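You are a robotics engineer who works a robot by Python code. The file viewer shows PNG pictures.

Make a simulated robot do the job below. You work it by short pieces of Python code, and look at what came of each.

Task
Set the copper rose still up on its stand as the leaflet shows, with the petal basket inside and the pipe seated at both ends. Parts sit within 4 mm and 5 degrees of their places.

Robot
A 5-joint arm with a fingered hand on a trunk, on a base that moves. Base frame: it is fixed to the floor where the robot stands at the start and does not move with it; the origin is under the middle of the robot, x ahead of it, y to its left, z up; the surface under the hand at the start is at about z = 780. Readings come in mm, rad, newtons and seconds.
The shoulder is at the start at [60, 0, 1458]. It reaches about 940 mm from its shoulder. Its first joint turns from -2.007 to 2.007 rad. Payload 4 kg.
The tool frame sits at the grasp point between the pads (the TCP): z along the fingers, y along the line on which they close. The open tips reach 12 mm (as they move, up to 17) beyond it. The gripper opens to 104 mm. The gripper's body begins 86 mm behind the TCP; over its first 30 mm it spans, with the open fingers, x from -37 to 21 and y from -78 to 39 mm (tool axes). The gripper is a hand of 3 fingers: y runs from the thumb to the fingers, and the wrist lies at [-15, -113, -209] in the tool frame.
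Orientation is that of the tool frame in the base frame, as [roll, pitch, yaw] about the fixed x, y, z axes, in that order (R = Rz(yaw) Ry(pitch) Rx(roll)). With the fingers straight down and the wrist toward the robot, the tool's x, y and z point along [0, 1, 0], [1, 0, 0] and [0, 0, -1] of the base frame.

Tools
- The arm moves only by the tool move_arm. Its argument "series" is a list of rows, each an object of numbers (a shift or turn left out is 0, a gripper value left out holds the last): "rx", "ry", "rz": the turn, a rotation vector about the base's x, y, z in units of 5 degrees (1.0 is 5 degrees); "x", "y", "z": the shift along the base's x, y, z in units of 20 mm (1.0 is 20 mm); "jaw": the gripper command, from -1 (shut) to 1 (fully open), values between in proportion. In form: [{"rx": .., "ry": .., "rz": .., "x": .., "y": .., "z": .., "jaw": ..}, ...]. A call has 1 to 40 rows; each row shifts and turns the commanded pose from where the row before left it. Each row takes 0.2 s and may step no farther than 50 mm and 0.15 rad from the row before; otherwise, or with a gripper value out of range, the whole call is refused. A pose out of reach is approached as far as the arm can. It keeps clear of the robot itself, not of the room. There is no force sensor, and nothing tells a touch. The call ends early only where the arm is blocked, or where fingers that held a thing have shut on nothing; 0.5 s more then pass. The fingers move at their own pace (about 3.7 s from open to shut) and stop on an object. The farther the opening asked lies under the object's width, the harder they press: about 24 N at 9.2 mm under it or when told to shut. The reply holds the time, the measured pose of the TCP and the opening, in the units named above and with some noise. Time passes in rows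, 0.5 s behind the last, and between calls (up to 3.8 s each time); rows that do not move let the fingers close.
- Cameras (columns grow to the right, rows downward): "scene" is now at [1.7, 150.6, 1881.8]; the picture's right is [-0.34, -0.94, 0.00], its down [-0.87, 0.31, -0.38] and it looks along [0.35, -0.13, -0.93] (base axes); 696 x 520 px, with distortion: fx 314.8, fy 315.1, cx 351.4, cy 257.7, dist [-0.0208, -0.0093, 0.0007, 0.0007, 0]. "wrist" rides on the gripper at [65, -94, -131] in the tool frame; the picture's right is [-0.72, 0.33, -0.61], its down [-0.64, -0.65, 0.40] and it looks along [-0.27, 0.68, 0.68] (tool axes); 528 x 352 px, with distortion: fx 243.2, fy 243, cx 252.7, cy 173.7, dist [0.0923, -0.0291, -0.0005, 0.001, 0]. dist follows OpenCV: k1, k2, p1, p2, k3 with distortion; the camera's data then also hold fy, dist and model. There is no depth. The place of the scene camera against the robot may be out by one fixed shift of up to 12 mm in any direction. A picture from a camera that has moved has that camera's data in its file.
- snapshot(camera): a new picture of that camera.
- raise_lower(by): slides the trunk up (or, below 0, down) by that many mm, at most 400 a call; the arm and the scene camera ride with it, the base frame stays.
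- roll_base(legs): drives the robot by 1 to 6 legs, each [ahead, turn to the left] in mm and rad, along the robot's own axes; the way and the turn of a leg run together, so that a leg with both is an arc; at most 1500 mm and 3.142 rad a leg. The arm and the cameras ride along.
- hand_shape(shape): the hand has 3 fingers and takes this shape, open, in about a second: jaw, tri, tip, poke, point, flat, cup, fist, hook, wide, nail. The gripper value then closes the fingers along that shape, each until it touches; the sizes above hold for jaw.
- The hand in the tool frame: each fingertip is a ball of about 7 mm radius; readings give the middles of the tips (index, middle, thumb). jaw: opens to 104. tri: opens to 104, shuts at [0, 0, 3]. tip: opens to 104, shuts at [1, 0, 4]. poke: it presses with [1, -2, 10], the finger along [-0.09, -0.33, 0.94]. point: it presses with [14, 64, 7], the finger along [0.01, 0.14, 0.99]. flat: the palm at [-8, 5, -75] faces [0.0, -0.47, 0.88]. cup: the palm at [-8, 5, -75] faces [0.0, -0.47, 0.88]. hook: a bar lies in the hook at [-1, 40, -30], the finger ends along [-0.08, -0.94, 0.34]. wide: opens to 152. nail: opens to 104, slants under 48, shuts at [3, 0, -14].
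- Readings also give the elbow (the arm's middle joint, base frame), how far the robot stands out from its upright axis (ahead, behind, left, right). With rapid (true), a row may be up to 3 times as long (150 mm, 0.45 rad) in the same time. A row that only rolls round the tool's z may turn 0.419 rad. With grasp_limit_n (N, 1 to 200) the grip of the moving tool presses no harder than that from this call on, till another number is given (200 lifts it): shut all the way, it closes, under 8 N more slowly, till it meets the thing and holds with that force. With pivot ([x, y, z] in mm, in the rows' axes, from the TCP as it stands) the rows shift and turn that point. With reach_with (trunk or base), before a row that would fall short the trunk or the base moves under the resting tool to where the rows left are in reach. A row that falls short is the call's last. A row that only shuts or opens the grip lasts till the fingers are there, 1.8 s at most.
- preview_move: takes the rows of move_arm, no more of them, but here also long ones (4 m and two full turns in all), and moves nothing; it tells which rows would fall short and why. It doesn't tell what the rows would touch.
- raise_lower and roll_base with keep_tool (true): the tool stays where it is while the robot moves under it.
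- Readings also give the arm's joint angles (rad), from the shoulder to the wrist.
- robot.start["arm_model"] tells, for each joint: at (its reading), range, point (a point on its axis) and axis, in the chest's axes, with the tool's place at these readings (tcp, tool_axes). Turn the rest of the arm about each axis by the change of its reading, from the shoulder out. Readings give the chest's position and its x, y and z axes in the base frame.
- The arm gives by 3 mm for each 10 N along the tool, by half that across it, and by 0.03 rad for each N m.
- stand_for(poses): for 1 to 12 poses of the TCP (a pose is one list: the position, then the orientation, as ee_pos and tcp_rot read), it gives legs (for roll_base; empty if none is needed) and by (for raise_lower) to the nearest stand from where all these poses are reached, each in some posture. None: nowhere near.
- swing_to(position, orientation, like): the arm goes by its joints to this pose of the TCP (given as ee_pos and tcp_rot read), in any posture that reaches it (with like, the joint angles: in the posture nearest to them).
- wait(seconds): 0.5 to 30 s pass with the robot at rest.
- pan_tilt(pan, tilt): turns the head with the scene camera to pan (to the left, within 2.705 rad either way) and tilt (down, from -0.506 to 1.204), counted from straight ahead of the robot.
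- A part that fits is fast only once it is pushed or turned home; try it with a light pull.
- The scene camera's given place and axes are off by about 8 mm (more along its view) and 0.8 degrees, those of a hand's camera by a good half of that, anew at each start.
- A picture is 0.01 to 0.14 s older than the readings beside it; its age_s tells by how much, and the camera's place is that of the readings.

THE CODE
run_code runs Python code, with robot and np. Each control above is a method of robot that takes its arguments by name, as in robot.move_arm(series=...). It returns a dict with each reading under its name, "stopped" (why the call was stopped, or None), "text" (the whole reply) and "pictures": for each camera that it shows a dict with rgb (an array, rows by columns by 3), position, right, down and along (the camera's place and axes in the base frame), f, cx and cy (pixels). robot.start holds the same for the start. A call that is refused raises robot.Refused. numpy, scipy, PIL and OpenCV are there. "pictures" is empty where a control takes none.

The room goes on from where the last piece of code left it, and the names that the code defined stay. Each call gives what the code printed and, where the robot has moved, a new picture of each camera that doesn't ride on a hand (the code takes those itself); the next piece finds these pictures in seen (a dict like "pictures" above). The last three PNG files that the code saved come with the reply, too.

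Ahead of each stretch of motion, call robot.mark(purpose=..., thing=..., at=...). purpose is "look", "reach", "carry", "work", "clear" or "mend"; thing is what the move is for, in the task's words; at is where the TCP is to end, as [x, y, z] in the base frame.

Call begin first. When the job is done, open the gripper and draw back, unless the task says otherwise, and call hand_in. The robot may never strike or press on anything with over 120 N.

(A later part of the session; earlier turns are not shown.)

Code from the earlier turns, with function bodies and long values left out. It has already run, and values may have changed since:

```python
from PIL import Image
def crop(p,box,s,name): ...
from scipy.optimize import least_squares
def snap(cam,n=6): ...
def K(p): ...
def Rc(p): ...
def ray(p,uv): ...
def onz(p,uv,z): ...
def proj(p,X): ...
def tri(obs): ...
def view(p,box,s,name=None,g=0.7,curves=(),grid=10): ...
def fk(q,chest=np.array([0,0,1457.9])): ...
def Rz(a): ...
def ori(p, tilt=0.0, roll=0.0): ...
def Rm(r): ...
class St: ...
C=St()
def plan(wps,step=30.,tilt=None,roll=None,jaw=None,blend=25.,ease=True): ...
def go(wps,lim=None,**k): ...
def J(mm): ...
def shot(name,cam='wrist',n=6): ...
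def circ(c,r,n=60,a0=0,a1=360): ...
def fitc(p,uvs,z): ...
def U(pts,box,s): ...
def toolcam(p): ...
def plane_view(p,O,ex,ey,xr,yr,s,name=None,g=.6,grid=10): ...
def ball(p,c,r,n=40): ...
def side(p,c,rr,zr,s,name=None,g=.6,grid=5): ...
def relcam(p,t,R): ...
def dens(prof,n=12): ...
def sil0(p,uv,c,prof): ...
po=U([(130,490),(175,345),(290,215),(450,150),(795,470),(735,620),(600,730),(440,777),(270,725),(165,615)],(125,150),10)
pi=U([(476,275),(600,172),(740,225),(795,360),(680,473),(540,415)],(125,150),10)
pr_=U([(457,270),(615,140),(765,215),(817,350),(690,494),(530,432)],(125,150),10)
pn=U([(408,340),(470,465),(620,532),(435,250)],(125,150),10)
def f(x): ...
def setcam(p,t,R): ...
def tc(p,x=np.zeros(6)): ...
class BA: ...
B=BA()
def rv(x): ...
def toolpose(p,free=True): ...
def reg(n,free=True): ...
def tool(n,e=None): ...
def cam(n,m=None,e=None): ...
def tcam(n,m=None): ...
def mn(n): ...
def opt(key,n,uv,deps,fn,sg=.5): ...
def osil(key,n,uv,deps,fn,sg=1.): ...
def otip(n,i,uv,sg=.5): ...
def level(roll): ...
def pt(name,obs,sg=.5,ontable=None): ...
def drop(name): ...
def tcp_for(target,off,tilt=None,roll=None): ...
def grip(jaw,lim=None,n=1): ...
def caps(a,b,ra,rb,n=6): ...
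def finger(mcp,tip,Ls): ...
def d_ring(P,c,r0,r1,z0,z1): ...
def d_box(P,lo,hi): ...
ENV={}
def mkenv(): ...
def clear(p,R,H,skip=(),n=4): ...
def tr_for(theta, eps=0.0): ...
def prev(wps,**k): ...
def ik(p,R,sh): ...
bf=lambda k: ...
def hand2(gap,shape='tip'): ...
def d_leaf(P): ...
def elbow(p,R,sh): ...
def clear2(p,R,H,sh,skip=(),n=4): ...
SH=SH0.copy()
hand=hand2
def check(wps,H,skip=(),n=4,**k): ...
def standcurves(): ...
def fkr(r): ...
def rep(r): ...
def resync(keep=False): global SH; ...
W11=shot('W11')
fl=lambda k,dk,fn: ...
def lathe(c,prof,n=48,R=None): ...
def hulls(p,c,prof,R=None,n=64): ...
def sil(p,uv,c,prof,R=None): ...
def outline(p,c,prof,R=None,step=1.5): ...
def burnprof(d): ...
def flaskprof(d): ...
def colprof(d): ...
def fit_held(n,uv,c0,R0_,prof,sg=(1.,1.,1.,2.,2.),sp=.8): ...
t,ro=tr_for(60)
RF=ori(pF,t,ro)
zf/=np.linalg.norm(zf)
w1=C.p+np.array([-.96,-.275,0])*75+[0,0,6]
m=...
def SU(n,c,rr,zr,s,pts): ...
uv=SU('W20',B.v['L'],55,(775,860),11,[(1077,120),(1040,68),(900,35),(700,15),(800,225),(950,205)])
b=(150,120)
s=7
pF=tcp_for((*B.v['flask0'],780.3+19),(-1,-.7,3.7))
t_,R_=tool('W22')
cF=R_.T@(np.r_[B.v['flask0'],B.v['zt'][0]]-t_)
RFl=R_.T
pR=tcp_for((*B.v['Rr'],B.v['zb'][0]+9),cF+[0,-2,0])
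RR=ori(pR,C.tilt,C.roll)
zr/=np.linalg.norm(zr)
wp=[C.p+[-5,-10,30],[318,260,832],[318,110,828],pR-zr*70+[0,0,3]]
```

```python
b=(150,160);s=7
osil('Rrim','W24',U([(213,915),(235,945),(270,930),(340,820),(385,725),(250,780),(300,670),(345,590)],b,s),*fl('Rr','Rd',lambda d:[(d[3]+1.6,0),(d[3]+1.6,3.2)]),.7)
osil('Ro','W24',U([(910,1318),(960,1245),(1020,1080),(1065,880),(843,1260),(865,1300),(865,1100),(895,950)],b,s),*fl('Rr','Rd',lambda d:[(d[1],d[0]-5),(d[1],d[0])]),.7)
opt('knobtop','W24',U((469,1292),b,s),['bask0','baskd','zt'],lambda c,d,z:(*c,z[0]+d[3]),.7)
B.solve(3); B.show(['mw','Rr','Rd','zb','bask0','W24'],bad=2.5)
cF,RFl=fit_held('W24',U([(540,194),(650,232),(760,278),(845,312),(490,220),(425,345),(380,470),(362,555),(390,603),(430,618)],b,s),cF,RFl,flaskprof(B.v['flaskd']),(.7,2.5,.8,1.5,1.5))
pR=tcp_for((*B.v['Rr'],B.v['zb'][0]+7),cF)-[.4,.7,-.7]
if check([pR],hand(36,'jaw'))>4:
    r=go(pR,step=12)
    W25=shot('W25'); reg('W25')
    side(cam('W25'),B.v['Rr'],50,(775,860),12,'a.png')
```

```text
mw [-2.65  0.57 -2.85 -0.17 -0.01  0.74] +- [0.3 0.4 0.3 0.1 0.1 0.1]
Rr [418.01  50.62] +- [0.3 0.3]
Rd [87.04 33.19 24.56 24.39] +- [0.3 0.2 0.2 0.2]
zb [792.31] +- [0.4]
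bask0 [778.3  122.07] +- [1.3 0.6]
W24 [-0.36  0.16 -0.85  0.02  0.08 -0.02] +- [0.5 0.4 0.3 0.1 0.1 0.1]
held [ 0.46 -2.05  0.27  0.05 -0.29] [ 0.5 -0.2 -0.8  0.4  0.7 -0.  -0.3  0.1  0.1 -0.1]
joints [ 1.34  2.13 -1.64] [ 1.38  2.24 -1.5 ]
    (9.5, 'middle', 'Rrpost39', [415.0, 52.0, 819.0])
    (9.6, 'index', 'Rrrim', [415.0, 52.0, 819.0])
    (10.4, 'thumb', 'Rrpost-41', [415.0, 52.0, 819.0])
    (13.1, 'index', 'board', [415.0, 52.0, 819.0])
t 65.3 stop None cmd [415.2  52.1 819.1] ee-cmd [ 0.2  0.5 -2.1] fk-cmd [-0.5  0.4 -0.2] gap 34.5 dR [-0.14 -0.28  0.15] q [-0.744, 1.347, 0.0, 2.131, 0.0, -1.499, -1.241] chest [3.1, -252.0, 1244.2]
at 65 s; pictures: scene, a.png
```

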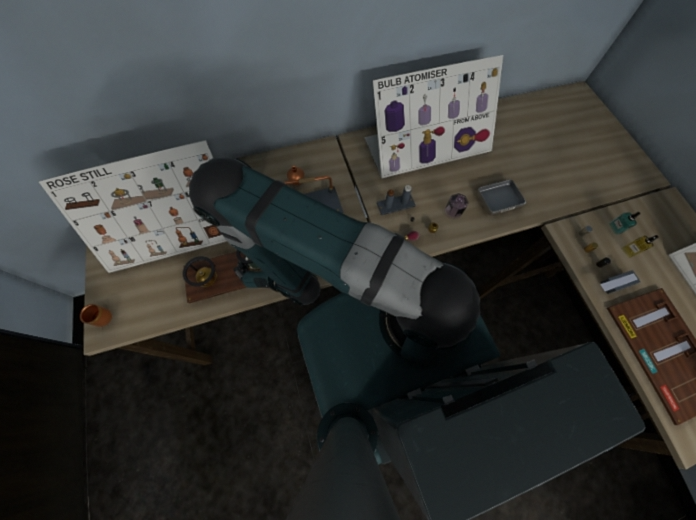

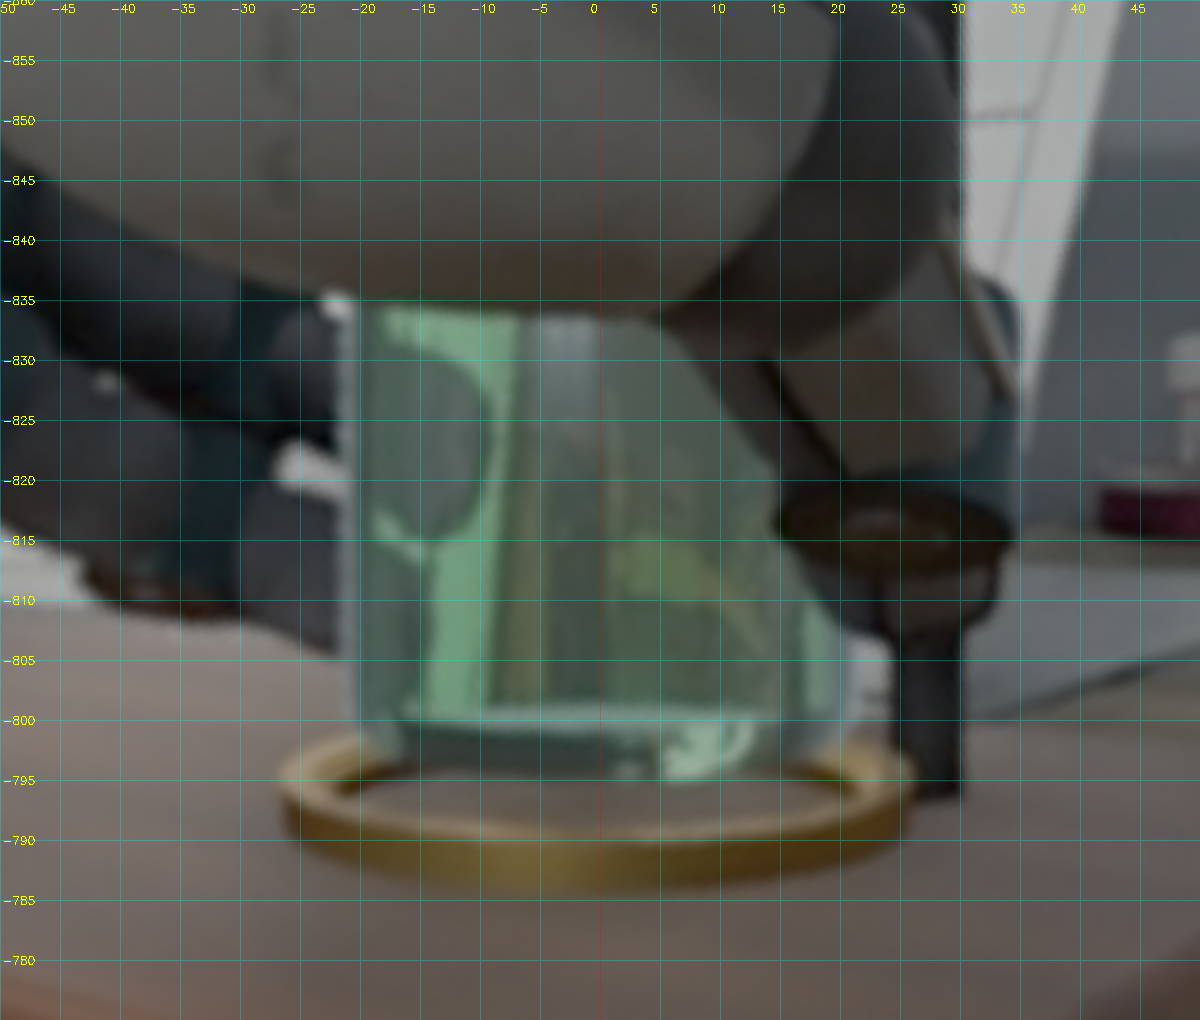

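```python
r=go(C.p+[0,0,-6.6],step=4)
W26=shot('W26'); reg('W26')
robot.mark(purpose='clear',thing='flask',at=[345,50,822])
r=grip(J(56))
W27=shot('W27'); reg('W27')
Image.fromarray(np.hstack([side(cam(n),B.v['Rr'],40,(775,850),9) for n in('W26','W27')])).save('a.png')
view(W11,(0,215,110,352),9,'b.png')
S27=shot('S27','scene'); reg('S27'); view(cam('S27'),(170,150,360,310),7,'c.png',curves=standcurves())
```

```text
t 66.2 stop None cmd [415.2  52.1 812.5] ee-cmd [ 2.   0.5 -1.4] fk-cmd [-0.6  0.8 -0.5] gap 34.5 dR [-0.09 -0.28  0.31] q [-0.745, 1.367, 0.0, 2.112, 0.0, -1.499, -1.241] chest [3.1, -252.1, 1244.2]
t 67.2 stop None cmd [415.2  52.1 812.5] ee-cmd [ 1.9  0.5 -1.4] fk-cmd [-0.6  0.8 -0.5] gap 55.4 dR [-0.09 -0.28  0.31] q [-0.745, 1.367, 0.0, 2.112, 0.0, -1.499, -1.241] chest [3.1, -252.1, 1244.2]
[[5.9, 35.7, 4.3], [-10.8, 35.7, 4.0], [0.3, -36.9, 3.3]]
at 67 s; pictures: scene, a.png, b.png, c.png
```

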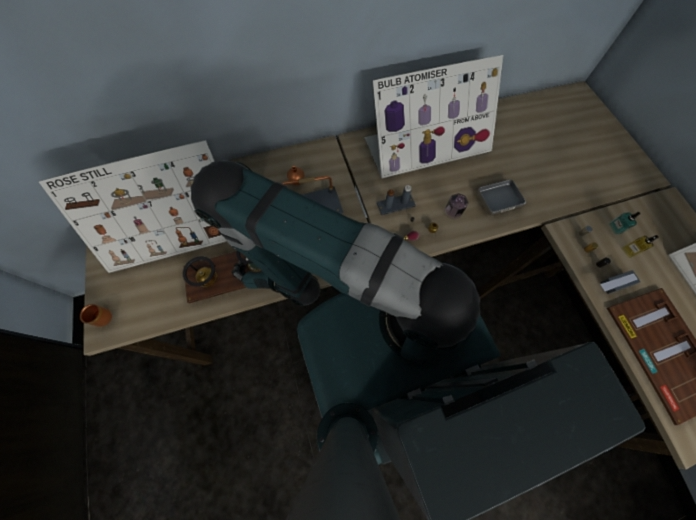

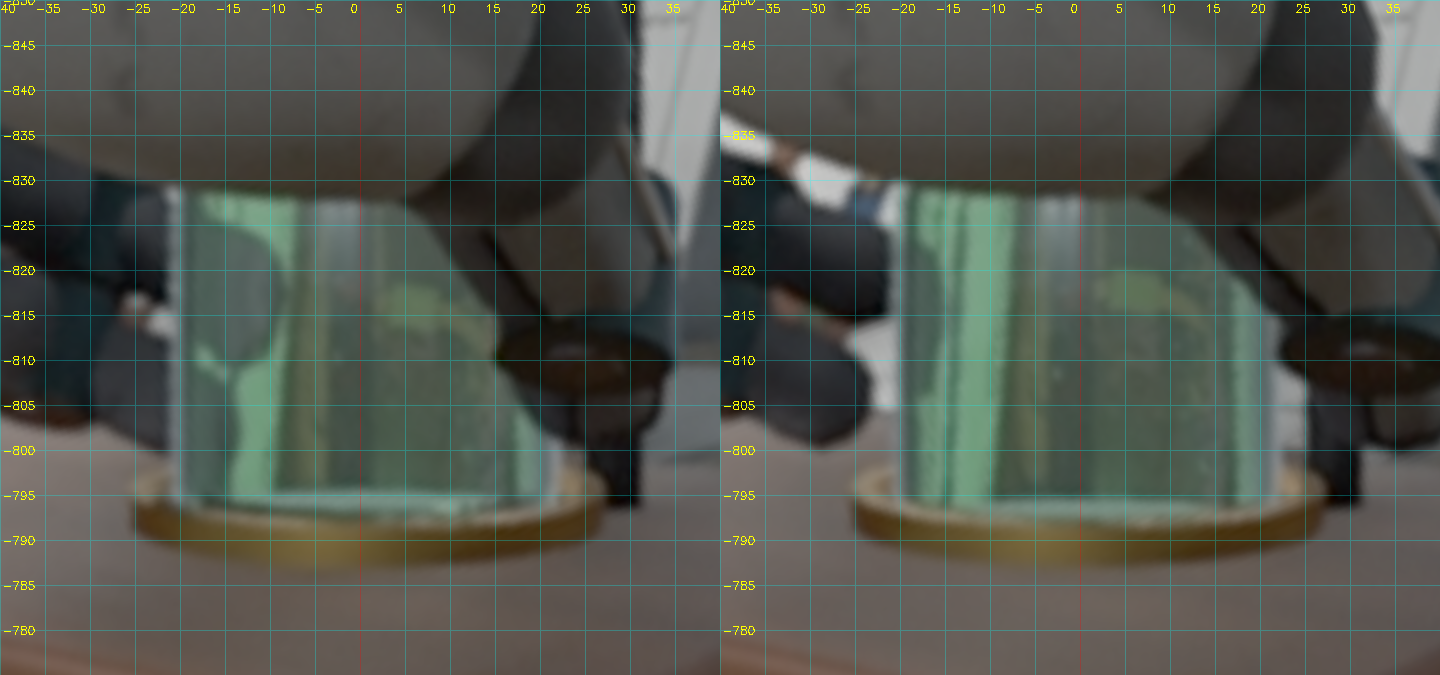

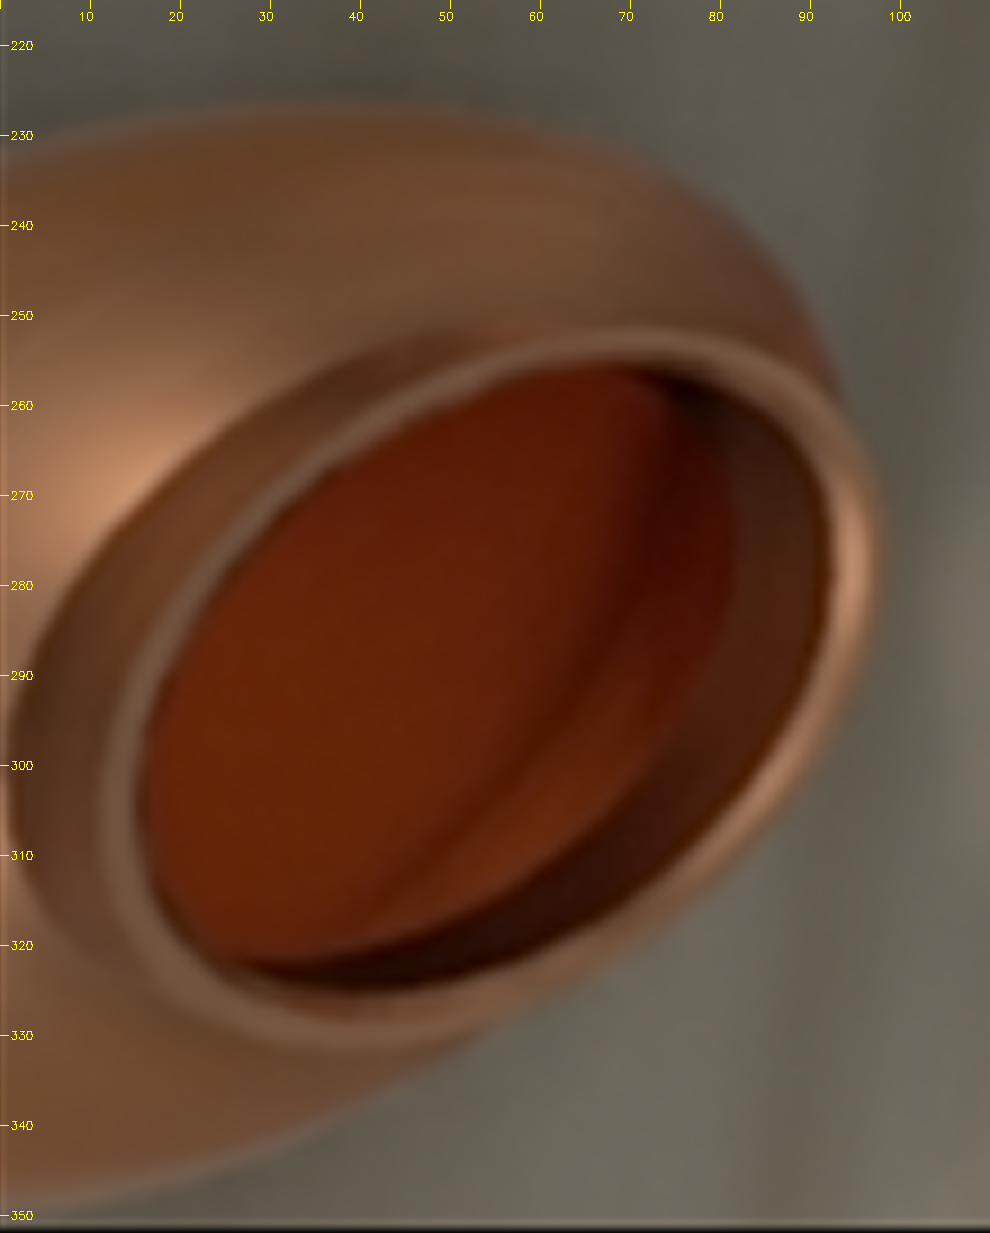

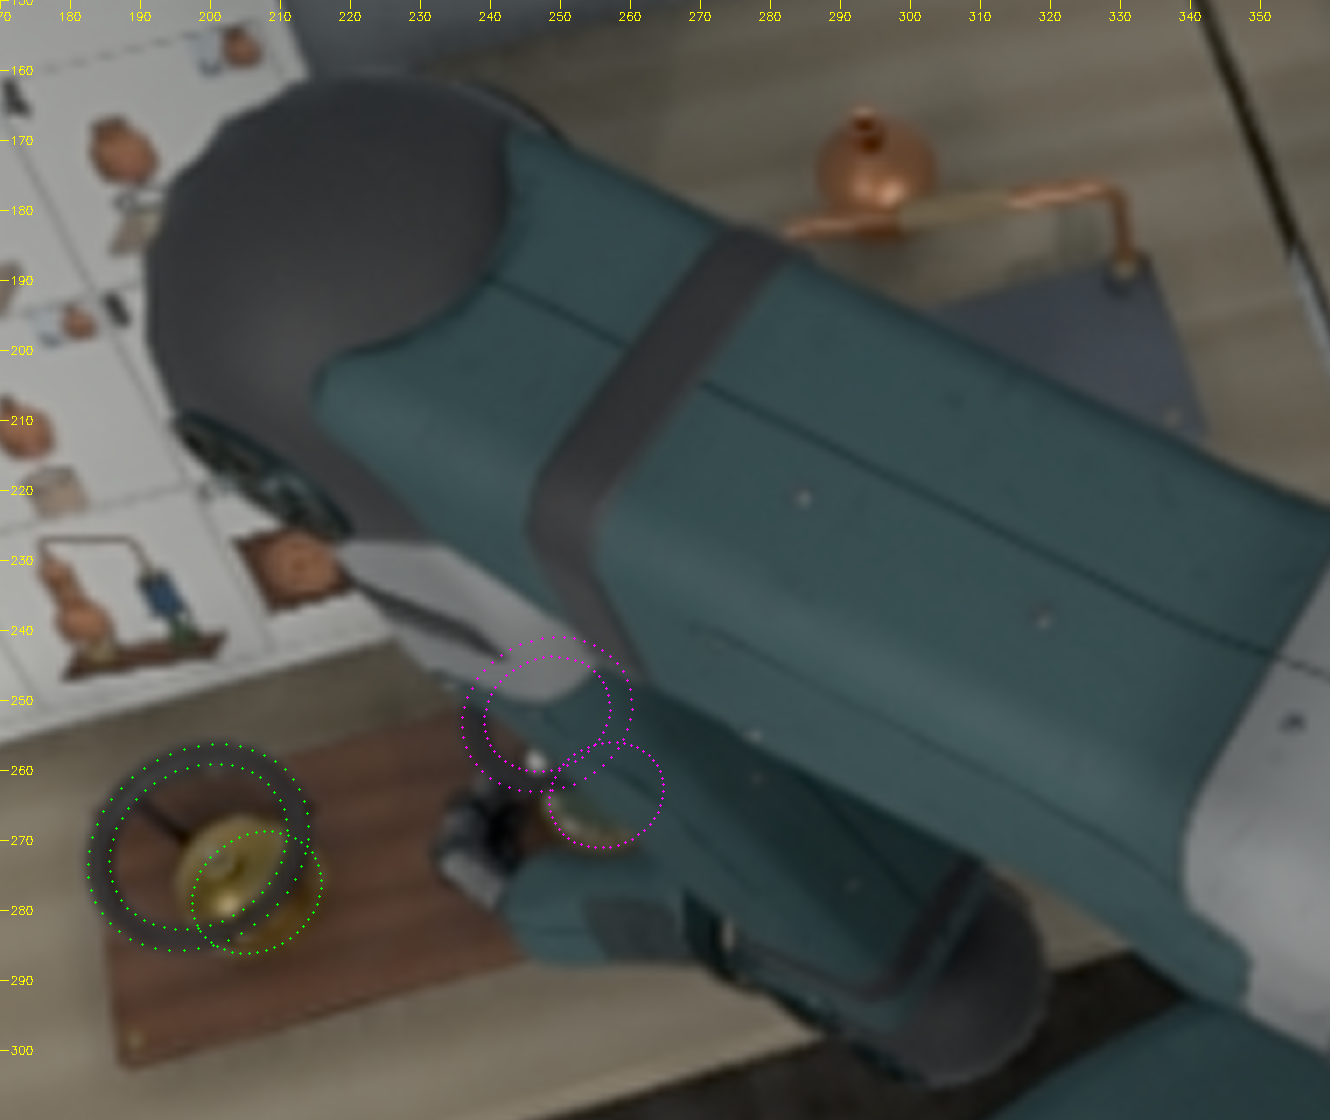

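```python
B.var('pot0',[402,-180]); B.var('potd',[26,85,23,73,45,25,50],[2,10,2,10,3,8,8])
def potprof(d): return [(32,0),(38,8),(d[4],d[5]),(d[4]-.5,d[6]),(d[4]-7,(d[6]+2*d[3])/3),(d[0],d[3]),(d[0],d[1])]
dp=['pot0','potd','zt']; b=(0,215);s=9
osil('pi','W11',U([(137,800),(175,650),(290,500),(450,395),(630,359),(770,420),(836,570),(790,730),(660,880),(520,965),(380,997)],b,s),dp,bf(lambda d:[(d[2],d[1])]),.7)
osil('pr','W11',U([(98,810),(150,630),(280,465),(460,360),(640,324),(800,385),(884,560),(830,745),(690,905),(350,1050),(180,1000)],b,s),dp,bf(lambda d:[(d[0],d[1])]),.7)
osil('pn','W11',U([(3,730),(80,570),(220,440),(400,338),(30,885)],b,s),dp,bf(lambda d:[(d[0],d[3]),(d[0],d[1])]),.7)
osil('po','W11',U([(20,148),(320,100),(600,145),(770,245),(835,370),(400,1090),(200,1170),(20,1205)],b,s),dp,bf(potprof),2)
osil('pi','W0',pi,dp,bf(lambda d:[(d[2],d[1])]),.7); osil('pr','W0',pr_,dp,bf(lambda d:[(d[0],d[1])]),.7); osil('pn','W0',pn,dp,bf(lambda d:[(d[0],d[3]),(d[0],d[1])]),.7); osil('po','W0',po,dp,bf(potprof),2)
B.solve(4); B.show(['mw','pot0','potd','zt'],bad=2.5)
ENV['flask']=lambda P:d_ring(P,B.v['Rr'],0,22,790,854)
ENV['pot']=lambda P:np.minimum.reduce([d_ring(P,B.v['pot0'],0,r_,780,780.6+z_) for r_,z_ in dens(potprof(B.v['potd'])[3:],4)])
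for th in(0,15,25):
    t,ro=tr_for(th); p=tcp_for((*B.v['pot0'],B.v['zt'][0]+B.v['potd'][1]-6),(-1.5,-1.5,3.7),t,ro); R=ori(p,t,ro)
    print(th,p.round(1),[np.round(ik(p+[0,0,dz],R,np.r_[SH,1244]),2) for dz in(0,30,60,90)],clear(p,R,hand(72,'jaw')))
```

```text
mw [-2.65  0.58 -2.85 -0.17 -0.01  0.74] +- [0.3 0.4 0.3 0.1 0.1 0.1]
pot0 [ 395.65 -175.44] +- [1.  0.8]
potd [26.1  89.33 23.17 73.98 44.67 18.58 48.52] +- [0.3 1.9 0.2 2.1 0.9 4.4 4.2]
zt [780.69] +- [0.3]
0 [ 396.9 -173.7  867.7] [array([  0.89,   2.52, 228.73]), array([  0.77,   2.57, 228.73]), array([  0.64,   2.62, 228.73]), array([  0.51,   2.65, 228.73])] [(8.0, 'thumb', 'pot'), (11.8, 'index', 'pot'), (12.0, 'middle', 'pot'), (34.2, 'thenar', 'pot')]
15 [ 395.6 -172.6  867.2] [array([  0.91,   2.53, 221.41]), array([  0.79,   2.59, 221.41]), array([  0.66,   2.63, 221.41]), array([  0.52,   2.67, 221.41])] [(8.0, 'thumb', 'pot'), (10.2, 'index', 'pot'), (12.6, 'middle', 'pot'), (33.1, 'thenar', 'pot')]
25 [ 394.7 -172.3  866.7] [array([  0.97,   2.55, 205.05]), array([  0.84,   2.61, 205.05]), array([  0.71,   2.66, 205.05]), array([  0.57,   2.7 , 205.05])] [(8.0, 'thumb', 'pot'), (9.2, 'index', 'pot'), (12.5, 'middle', 'pot'), (31.4, 'thenar', 'pot')]
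at 67 s; pictures: none, as the robot has not moved
```

```python
def plan_multi(segs):
    sv=(C.p,C.tilt,C.roll,C.R); rows=[];st=[]
    try:
        for wps,k in segs:
            if np.ndim(wps)==1: wps=[wps]
            a,b_=plan(wps,**k); rows+=a; st+=b_; C.p,C.tilt,C.roll,C.R=b_[-1]
    finally: C.p,C.tilt,C.roll,C.R=sv
    return rows,st
def checkm(segs,H,skip=(),n=4):
    rows,st=plan_multi([(w,{**k,'step':9}) for w,k in segs]); best={}
    sh=np.r_[SH,C.last['chest position'][2]]; Q=[]
    for p,t,ro,R in st:
        q=ik(p,R,sh); Q.append([np.nan]*3 if q is None else [q[0],q[1],2.4958-t-q[0]-q[1]])
        for d_,a,b in clear2(p,R,H,sh,skip,n):
            if (a,b) not in best or d_<best[(a,b)][0]: best[(a,b)]=(d_,a,b,p.round().tolist())
    Q=np.array(Q); print('joints',Q.min(0).round(2),Q.max(0).round(2),'rows',len(plan_multi(segs)[0]))
    for x in sorted(best.values())[:n]: print('   ',x)
    if not (Q[:,1].max()<2.555 and Q[:,0].max()<2.02 and np.abs(Q[:,2]).max()<1.99): print('JOINT LIMIT'); return -1
    return min(best.values())[0]
def gom(segs,lim=None):
    rows,st=plan_multi(segs); kw={} if lim is None else dict(grasp_limit_n=lim)
    r=robot.move_arm(series=rows,**kw); C.p,C.tilt,C.roll,C.R=st[-1]; rep(r)
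    if r['stopped']: print(r['text']); raise RuntimeError('stopped')
    return r
pP=tcp_for((*B.v['pot0'],B.v['zt'][0]+B.v['potd'][1]-6),(-1.5,-1.5,3.7),0,0)
pre=np.r_[(Rz(.17)@np.r_[pP[:2]-SH,0])[:2]*1.03+SH,892]
robot.mark(purpose='reach',thing='pot',at=[float(v) for v in pP])
segs=[([352,50,822],dict(step=16,ease=False)),([[355,0,850],pre],dict(tilt=0,roll=0,jaw=J(76),step=20,blend=40))]
if checkm(segs,hand(56,'jaw'))>4:
    r=gom(segs)
    W28=shot('W28'); reg('W28')
    view(cam('W28'),(0,0,528,352),2.7,'a.png',grid=20,curves=[lathe((*B.v['pot0'],B.v['zt'][0]),[(26.1,B.v['potd'][1])])]+standcurves())
```

```text
joints [ 0.79  2.13 -1.64] [ 1.38  2.54 -0.83] rows 21
    (5.1, 'middle', 'Rrring', [360.0, -16.0, 855.0])
    (5.3, 'thumb', 'flask', [407.0, 52.0, 814.0])
    (7.7, 'index', 'board', [407.0, 52.0, 814.0])
    (8.3, 'middle', 'flask', [407.0, 52.0, 814.0])
t 71.9 stop None cmd [ 388.6 -114.4  892. ] ee-cmd [ 1.8  0.9 -0.8] fk-cmd [-0.3  1.2  0.2] gap 77.0 dR [ 0.06 -0.32  0.19] q [-0.328, 0.791, 0.0, 2.538, 0.0, -0.838, 0.0] chest [3.1, -252.1, 1244.2]
at 72 s; pictures: scene, a.png
```

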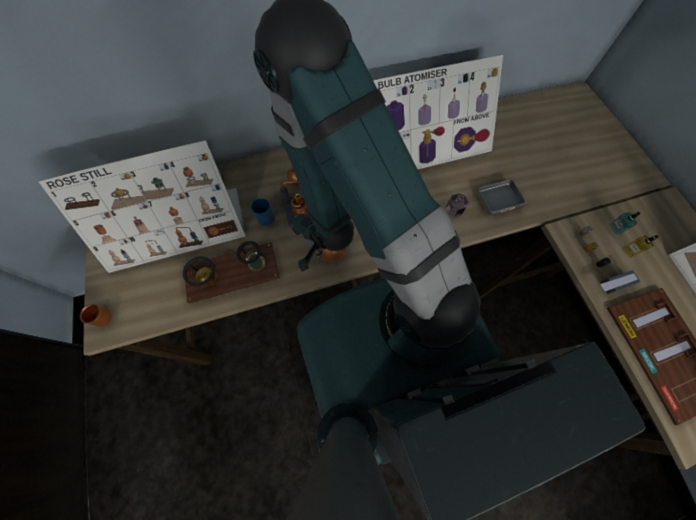

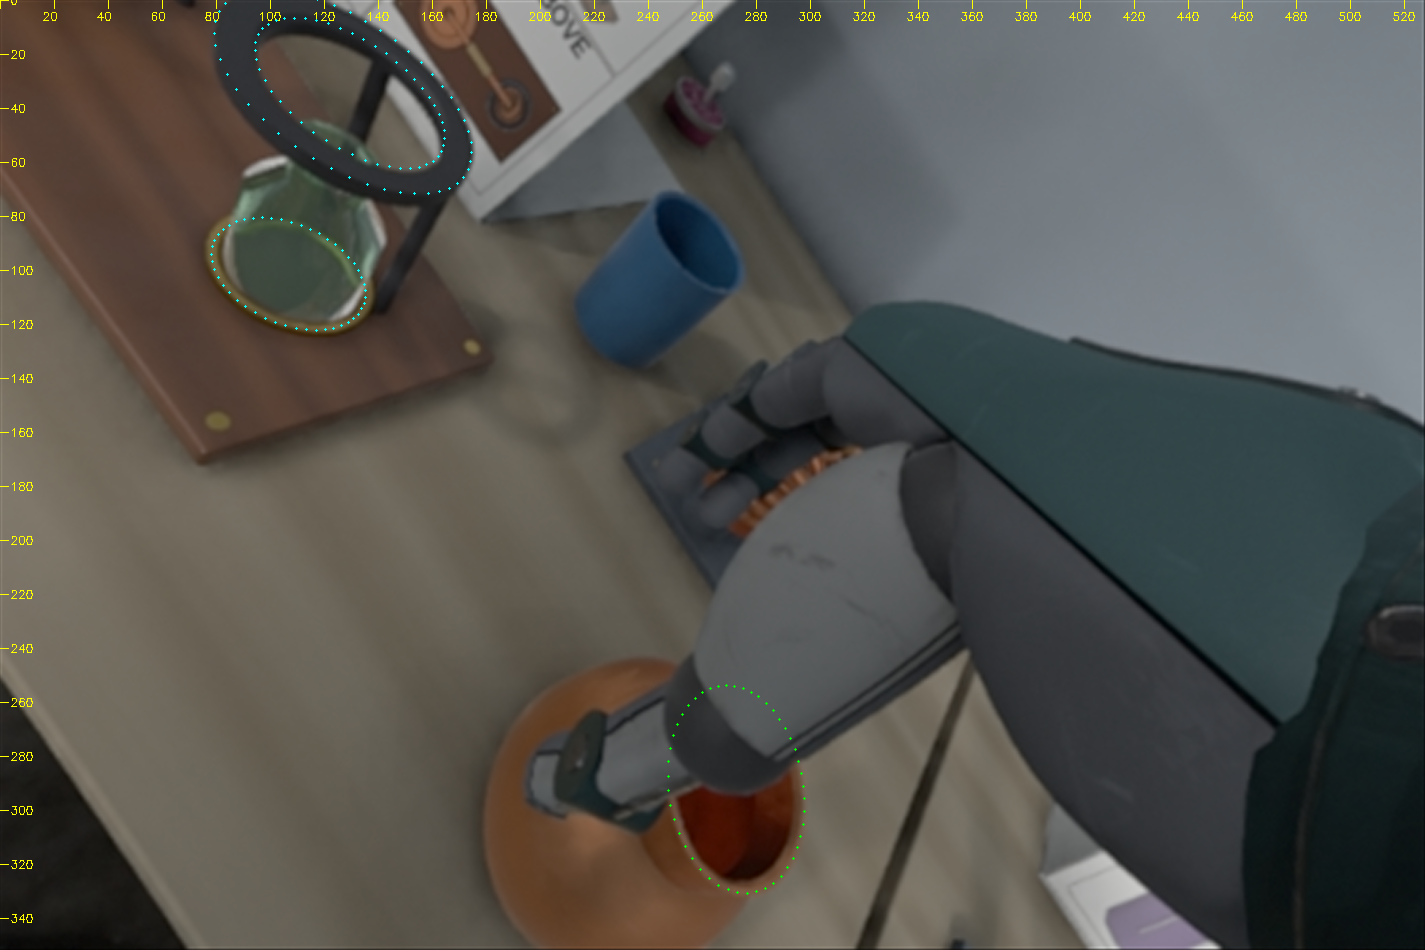

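```python
mid=np.r_[(Rz(.05)@np.r_[pP[:2]-SH,0])[:2]+SH,875]
segs=[([mid,pP-[.5,.8,0]],dict(step=14))]
if checkm(segs,hand(76,'jaw'))>4:
    r=gom(segs)
    W29=shot('W29'); reg('W29')
    view(cam('W29'),(110,150,310,330),7,'a.png',curves=[lathe((*B.v['pot0'],B.v['zt'][0]),[(26.1,B.v['potd'][1])])])
    view(cam('W28'),(170,230,310,352),7,'b.png')
```

```text
joints [ 0.8   2.52 -0.92] [ 0.89  2.54 -0.84] rows 6
    (10.0, 'thumb', 'pot', [396.0, -174.0, 868.0])
    (12.5, 'index', 'pot', [396.0, -174.0, 868.0])
    (12.9, 'middle', 'pot', [396.0, -174.0, 868.0])
    (34.4, 'thenar', 'pot', [396.0, -174.0, 868.0])
t 73.5 stop None cmd [ 396.4 -174.5  867.7] ee-cmd [ 2.1  0.9 -1.5] fk-cmd [ 0.2  0.9 -0.5] gap 77.0 dR [ 0.11 -0.3   0.15] q [-0.154, 0.894, 0.0, 2.522, 0.0, -0.923, 0.002] chest [3.2, -252.3, 1244.2]
at 74 s; pictures: scene, a.png, b.png
```

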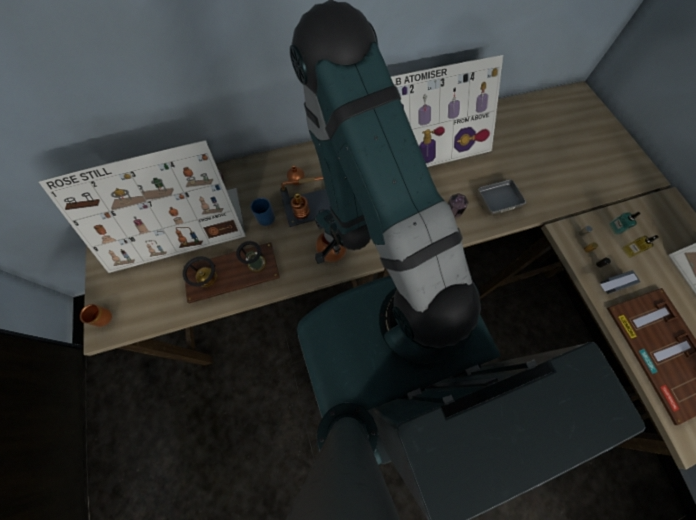

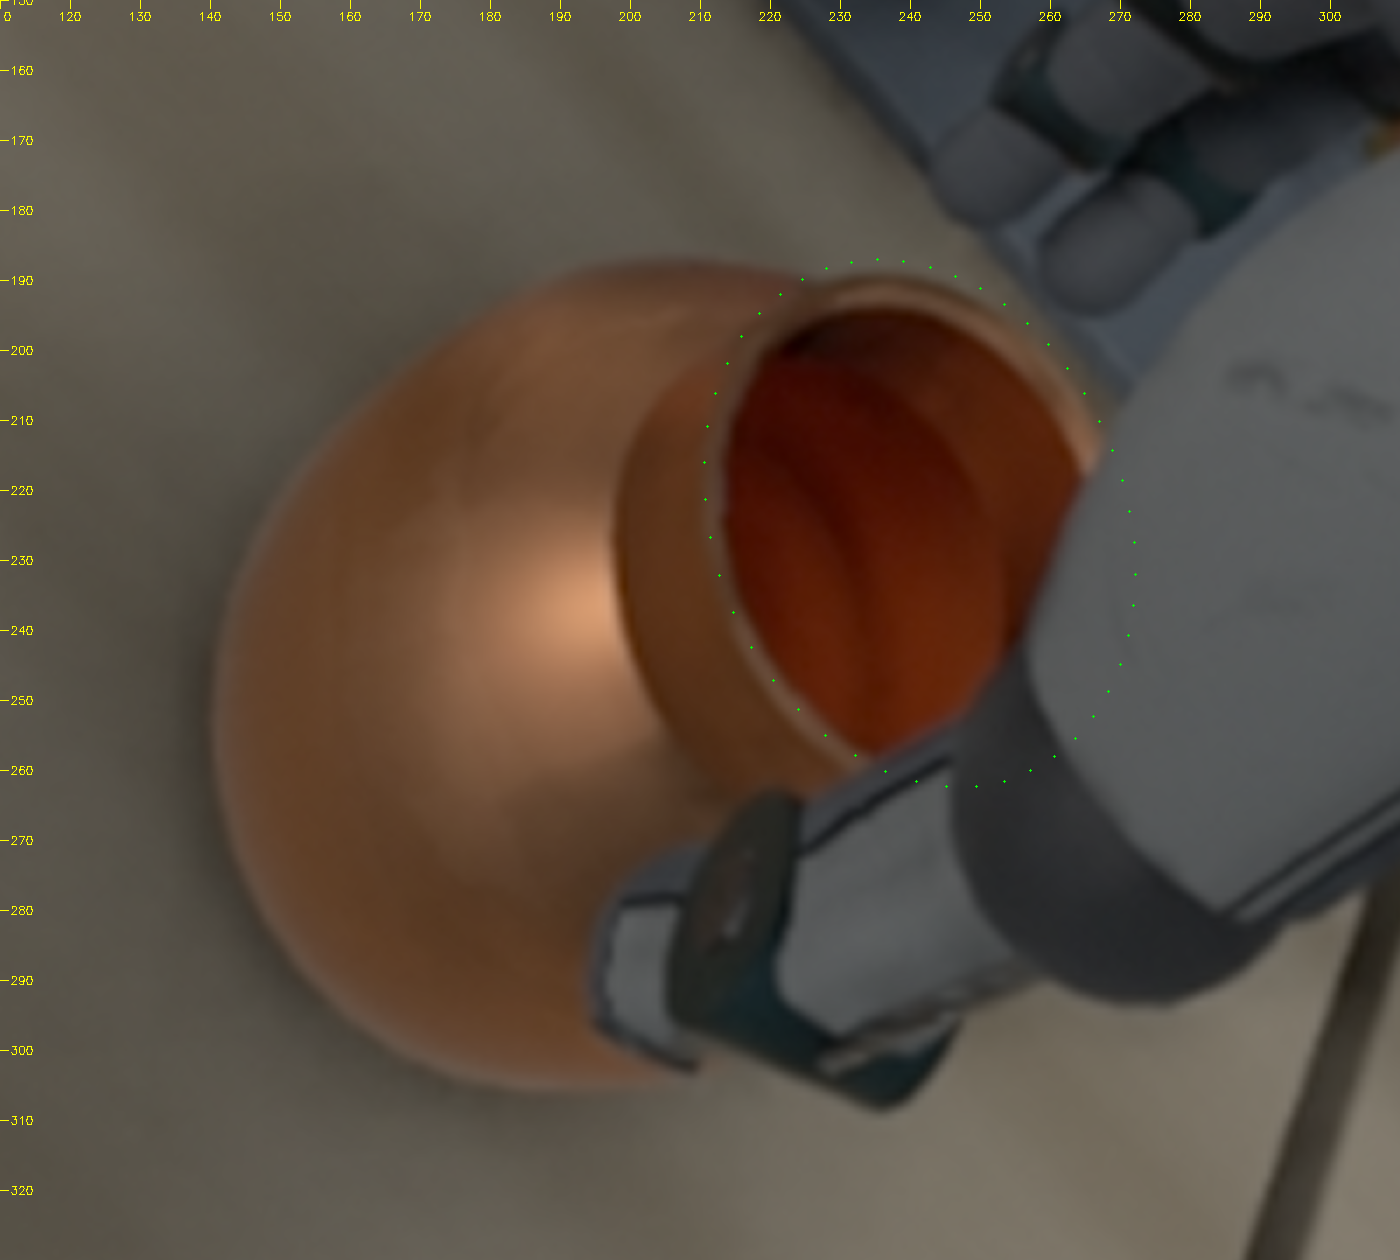

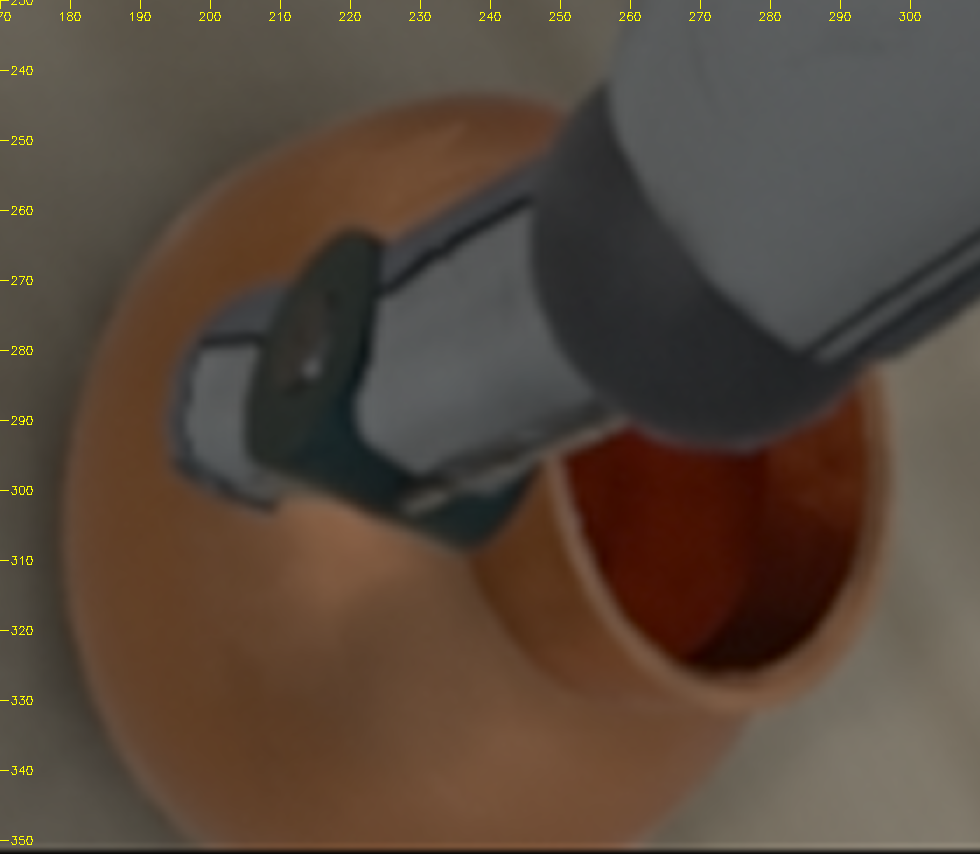

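```python
dp=['pot0','potd','zt']; b=(110,150);s=7
osil('pi','W29',U([(880,309),(1000,355),(1075,470),(780,350),(727,480),(745,610),(800,700),(860,750)],b,s),dp,bf(lambda d:[(d[2],d[1])]),.7)
osil('pr','W29',U([(880,273),(1010,320),(1095,420),(706,480),(730,620),(800,735)],b,s),dp,bf(lambda d:[(d[0],d[1])]),.7)
osil('pn','W29',U([(612,540),(640,430),(640,670),(690,765)],b,s),dp,bf(lambda d:[(d[0],d[3]),(d[0],d[1])]),.7)
osil('po','W29',U([(680,256),(520,292),(350,400),(255,520),(210,720),(260,920),(400,1055),(570,1093)],b,s),dp,bf(potprof),2)
b=(170,230)
osil('pi','W28',U([(565,480),(620,615),(720,677),(825,620),(868,480)],b,s),dp,bf(lambda d:[(d[2],d[1])]),.7)
osil('po','W28',U([(480,93),(280,152),(130,290),(63,510),(110,730),(680,810)],b,s),dp,bf(potprof),2)
pt('sD',dict(W28=(174.8,128.4)),sg=.5); pt('leafbr',dict(W28=(178.5,81.5)),sg=.7); pt('sC',dict(W28=(80.6,155.8),W24=(168.7,275)),sg=.5)
B.add(('sC','zb'),['sC','zb'],lambda a,z:(a[2]-z[0]-.5)/.3)
B.solve(4); B.show(['mw','pot0','potd','zt','L'],bad=2.5)
pP=tcp_for((*B.v['pot0'],B.v['zt'][0]+B.v['potd'][1]-7),(-1.5,-1.5,3.7),0,0); e=pP-tool('W29')[0]; print(e)
if np.linalg.norm(e)>1.2: r=go(C.p+e,step=4)
r=grip(-1,20)
W30=shot('W30'); reg('W30')
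robot.mark(purpose='carry',thing='pot',at=[421,202,930])
r=go(C.p+[4,3,16],step=6); print(r['fingertips'])
W31=shot('W31'); reg('W31')
t_,R_=tool('W30'); cP=R_.T@(np.r_[B.v['pot0'],B.v['zt'][0]]-t_); RP=R_.T
Image.fromarray(np.hstack([view(tcam(n),(130,165,285,315),4.6,None,curves=[outline(tcam(n),cP,potprof(B.v['potd']),RP,3),lathe(cP,[(B.v['potd'][2],B.v['potd'][1])],48,RP)]) for n in('W30','W31')])).save('a.png')
```

```text
mw [-2.64  0.57 -2.99 -0.14 -0.    0.74] +- [0.3 0.3 0.3 0.1 0.1 0.1]
pot0 [ 396.25 -176.5 ] +- [0.8 0.6]
potd [26.34 86.96 23.4  70.71 45.54 15.12 44.59] +- [0.2 1.3 0.2 1.5 0.6 2.9 3.5]
zt [780.65] +- [0.3]
L [420.71 200.42] +- [0.4 0.4]
  BAD ('tip', 'W15', 0) [-1.   3.4]
[-0.95660135 -1.17642504 -2.29625358]
t 74.0 stop None cmd [ 395.4 -175.7  865.4] ee-cmd [ 1.6  0.6 -0.4] fk-cmd [0.3 0.4 0.1] gap 77.0 dR [-0.02 -0.21  0.32] q [-0.15, 0.902, 0.0, 2.522, 0.0, -0.932, -0.003] chest [3.2, -252.2, 1244.2]
t 75.9 stop None cmd [ 395.4 -175.7  865.4] ee-cmd [ 1.5  0.6 -0.3] fk-cmd [-0.4  0.2  0.2] gap 44.2 dR [ 0.   -0.33  0.32] q [-0.15, 0.902, 0.0, 2.524, 0.0, -0.934, -0.003] chest [3.1, -252.3, 1244.2]
[[6.2, 28.2, 3.3], [-12.0, 27.9, 4.0], [0.7, -32.5, 2.4]]
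t 77.2 stop None cmd [ 399.4 -172.7  881.4] ee-cmd [ 0.4  0.5 -0.4] fk-cmd [-0.1  0.7  0.2] gap 42.6 dR [ 0.17 -0.29  0.06] q [-0.157, 0.836, 0.0, 2.541, 0.0, -0.885, 0.003] chest [3.4, -252.2, 1244.2]
[[6.4, 27.9, 4.0], [-12.0, 27.9, 4.0], [0.7, -32.5, 2.4]]
at 77 s; pictures: scene, a.png
```

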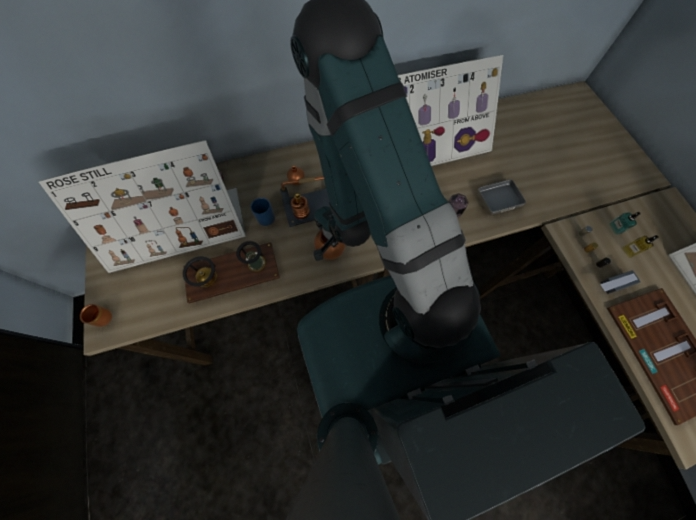

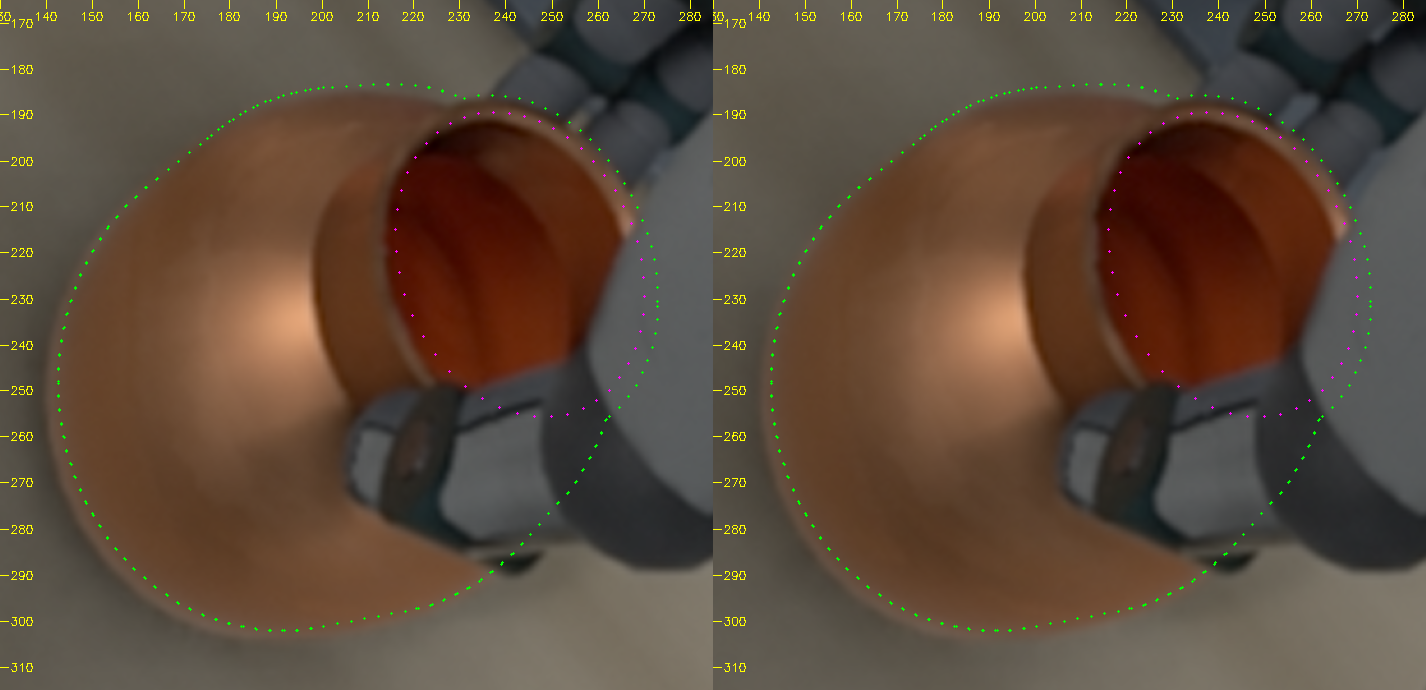

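```python
def withobj(H,c,prof,R):
    H=dict(H); P=lathe(c,dens(prof,2),16,R); H['obj']=np.c_[P,np.zeros(len(P))]; return H
def fit_held2(n,sets,c0,R0_,sg=(1.,1.,1.,2.,2.),piv=0.):
    T=tcam(n)
    def mk(x):
        R=R0_@rv([x[3],x[4],0]); return c0+x[:3]+(R0_-R)@np.array([0,0,piv]),R
    def f(x): c,R=mk(x); return np.concatenate([sil(T,uv,c,prof,R)/sp for uv,prof,sp in sets]+[x/np.array(sg)])
    s=least_squares(f,np.zeros(5),jac=lambda x:np.array([(f(x+.02*e)-f(x-.02*e))/.04 for e in np.eye(5)]).T)
    print('held',s.x.round(2),s.fun[:-5].round(1)); return mk(s.x)
b=(130,165);s=4.6; d=B.v['potd']
cP,RP=fit_held2('W31',[(U([(495,122),(570,160),(618,225),(385,260),(400,175),(405,335)],b,s),[(d[2],d[1])],.7),(U([(47,380),(95,540),(200,622),(290,639),(100,235),(330,92)],b,s),potprof(d),1.5)],cP,RP,(1.5,1.5,.7,1.5,1.5),80)
del ENV['pot']
pL=tcp_for((*B.v['L'],B.v['zb'][0]+B.v['Ld'][0]+12),cP)-[.6,.7,0]; print(pL,(ori(pL)@RP)[:,2])
segs=[([[434,-122,935],[428,-60,1003],[422,120,1000],pL+[0,0,25],pL],dict(step=24,blend=45))]
if checkm(segs,withobj(hand(46,'jaw'),cP,potprof(d),RP))>8:
    r=gom(segs); print(r['fingertips'])
    W32=shot('W32'); reg('W32')
    t_,R_=tool('W32')
    view(cam('W32'),(0,0,528,352),2.7,'a.png',grid=20,curves=standcurves()+[outline(cam('W32'),t_+R_@cP,potprof(d),R_@RP,4)])
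```

```text
held [ 0.32 -2.    0.81  0.16 -0.34] [-0.1 -1.2 -0.5 -0.2  0.3 -0.2  0.1 -0.4 -0.6  0.1 -0.3  0.1]
[420.42030842 201.83201041 946.3272813 ] [-0.00071597 -0.00454405  0.99998942]
joints [ 0.42  1.87 -0.87] [ 0.82  2.54 -0.14] rows 24
    (12.3, 'obj', 'Lring', [420.0, 202.0, 946.0])
    (13.5, 'obj', 'Lpost39', [420.0, 202.0, 946.0])
    (14.0, 'obj', 'Lpost-41', [420.0, 202.0, 946.0])
    (18.8, 'obj', 'table', [401.0, -170.0, 884.0])
t 82.4 stop None cmd [420.4 201.8 946.3] ee-cmd [ 0.4  1.8 -0.4] fk-cmd [0.1 0.5 0.3] gap 42.6 dR [ 0.07 -0.06  0.19] q [-0.848, 0.796, 0.0, 1.876, 0.0, -0.18, -0.002] chest [3.2, -252.0, 1244.2]
[[6.1, 27.6, 4.8], [-12.0, 27.9, 4.0], [0.9, -31.5, 2.8]]
at 82 s; pictures: scene, a.png
```

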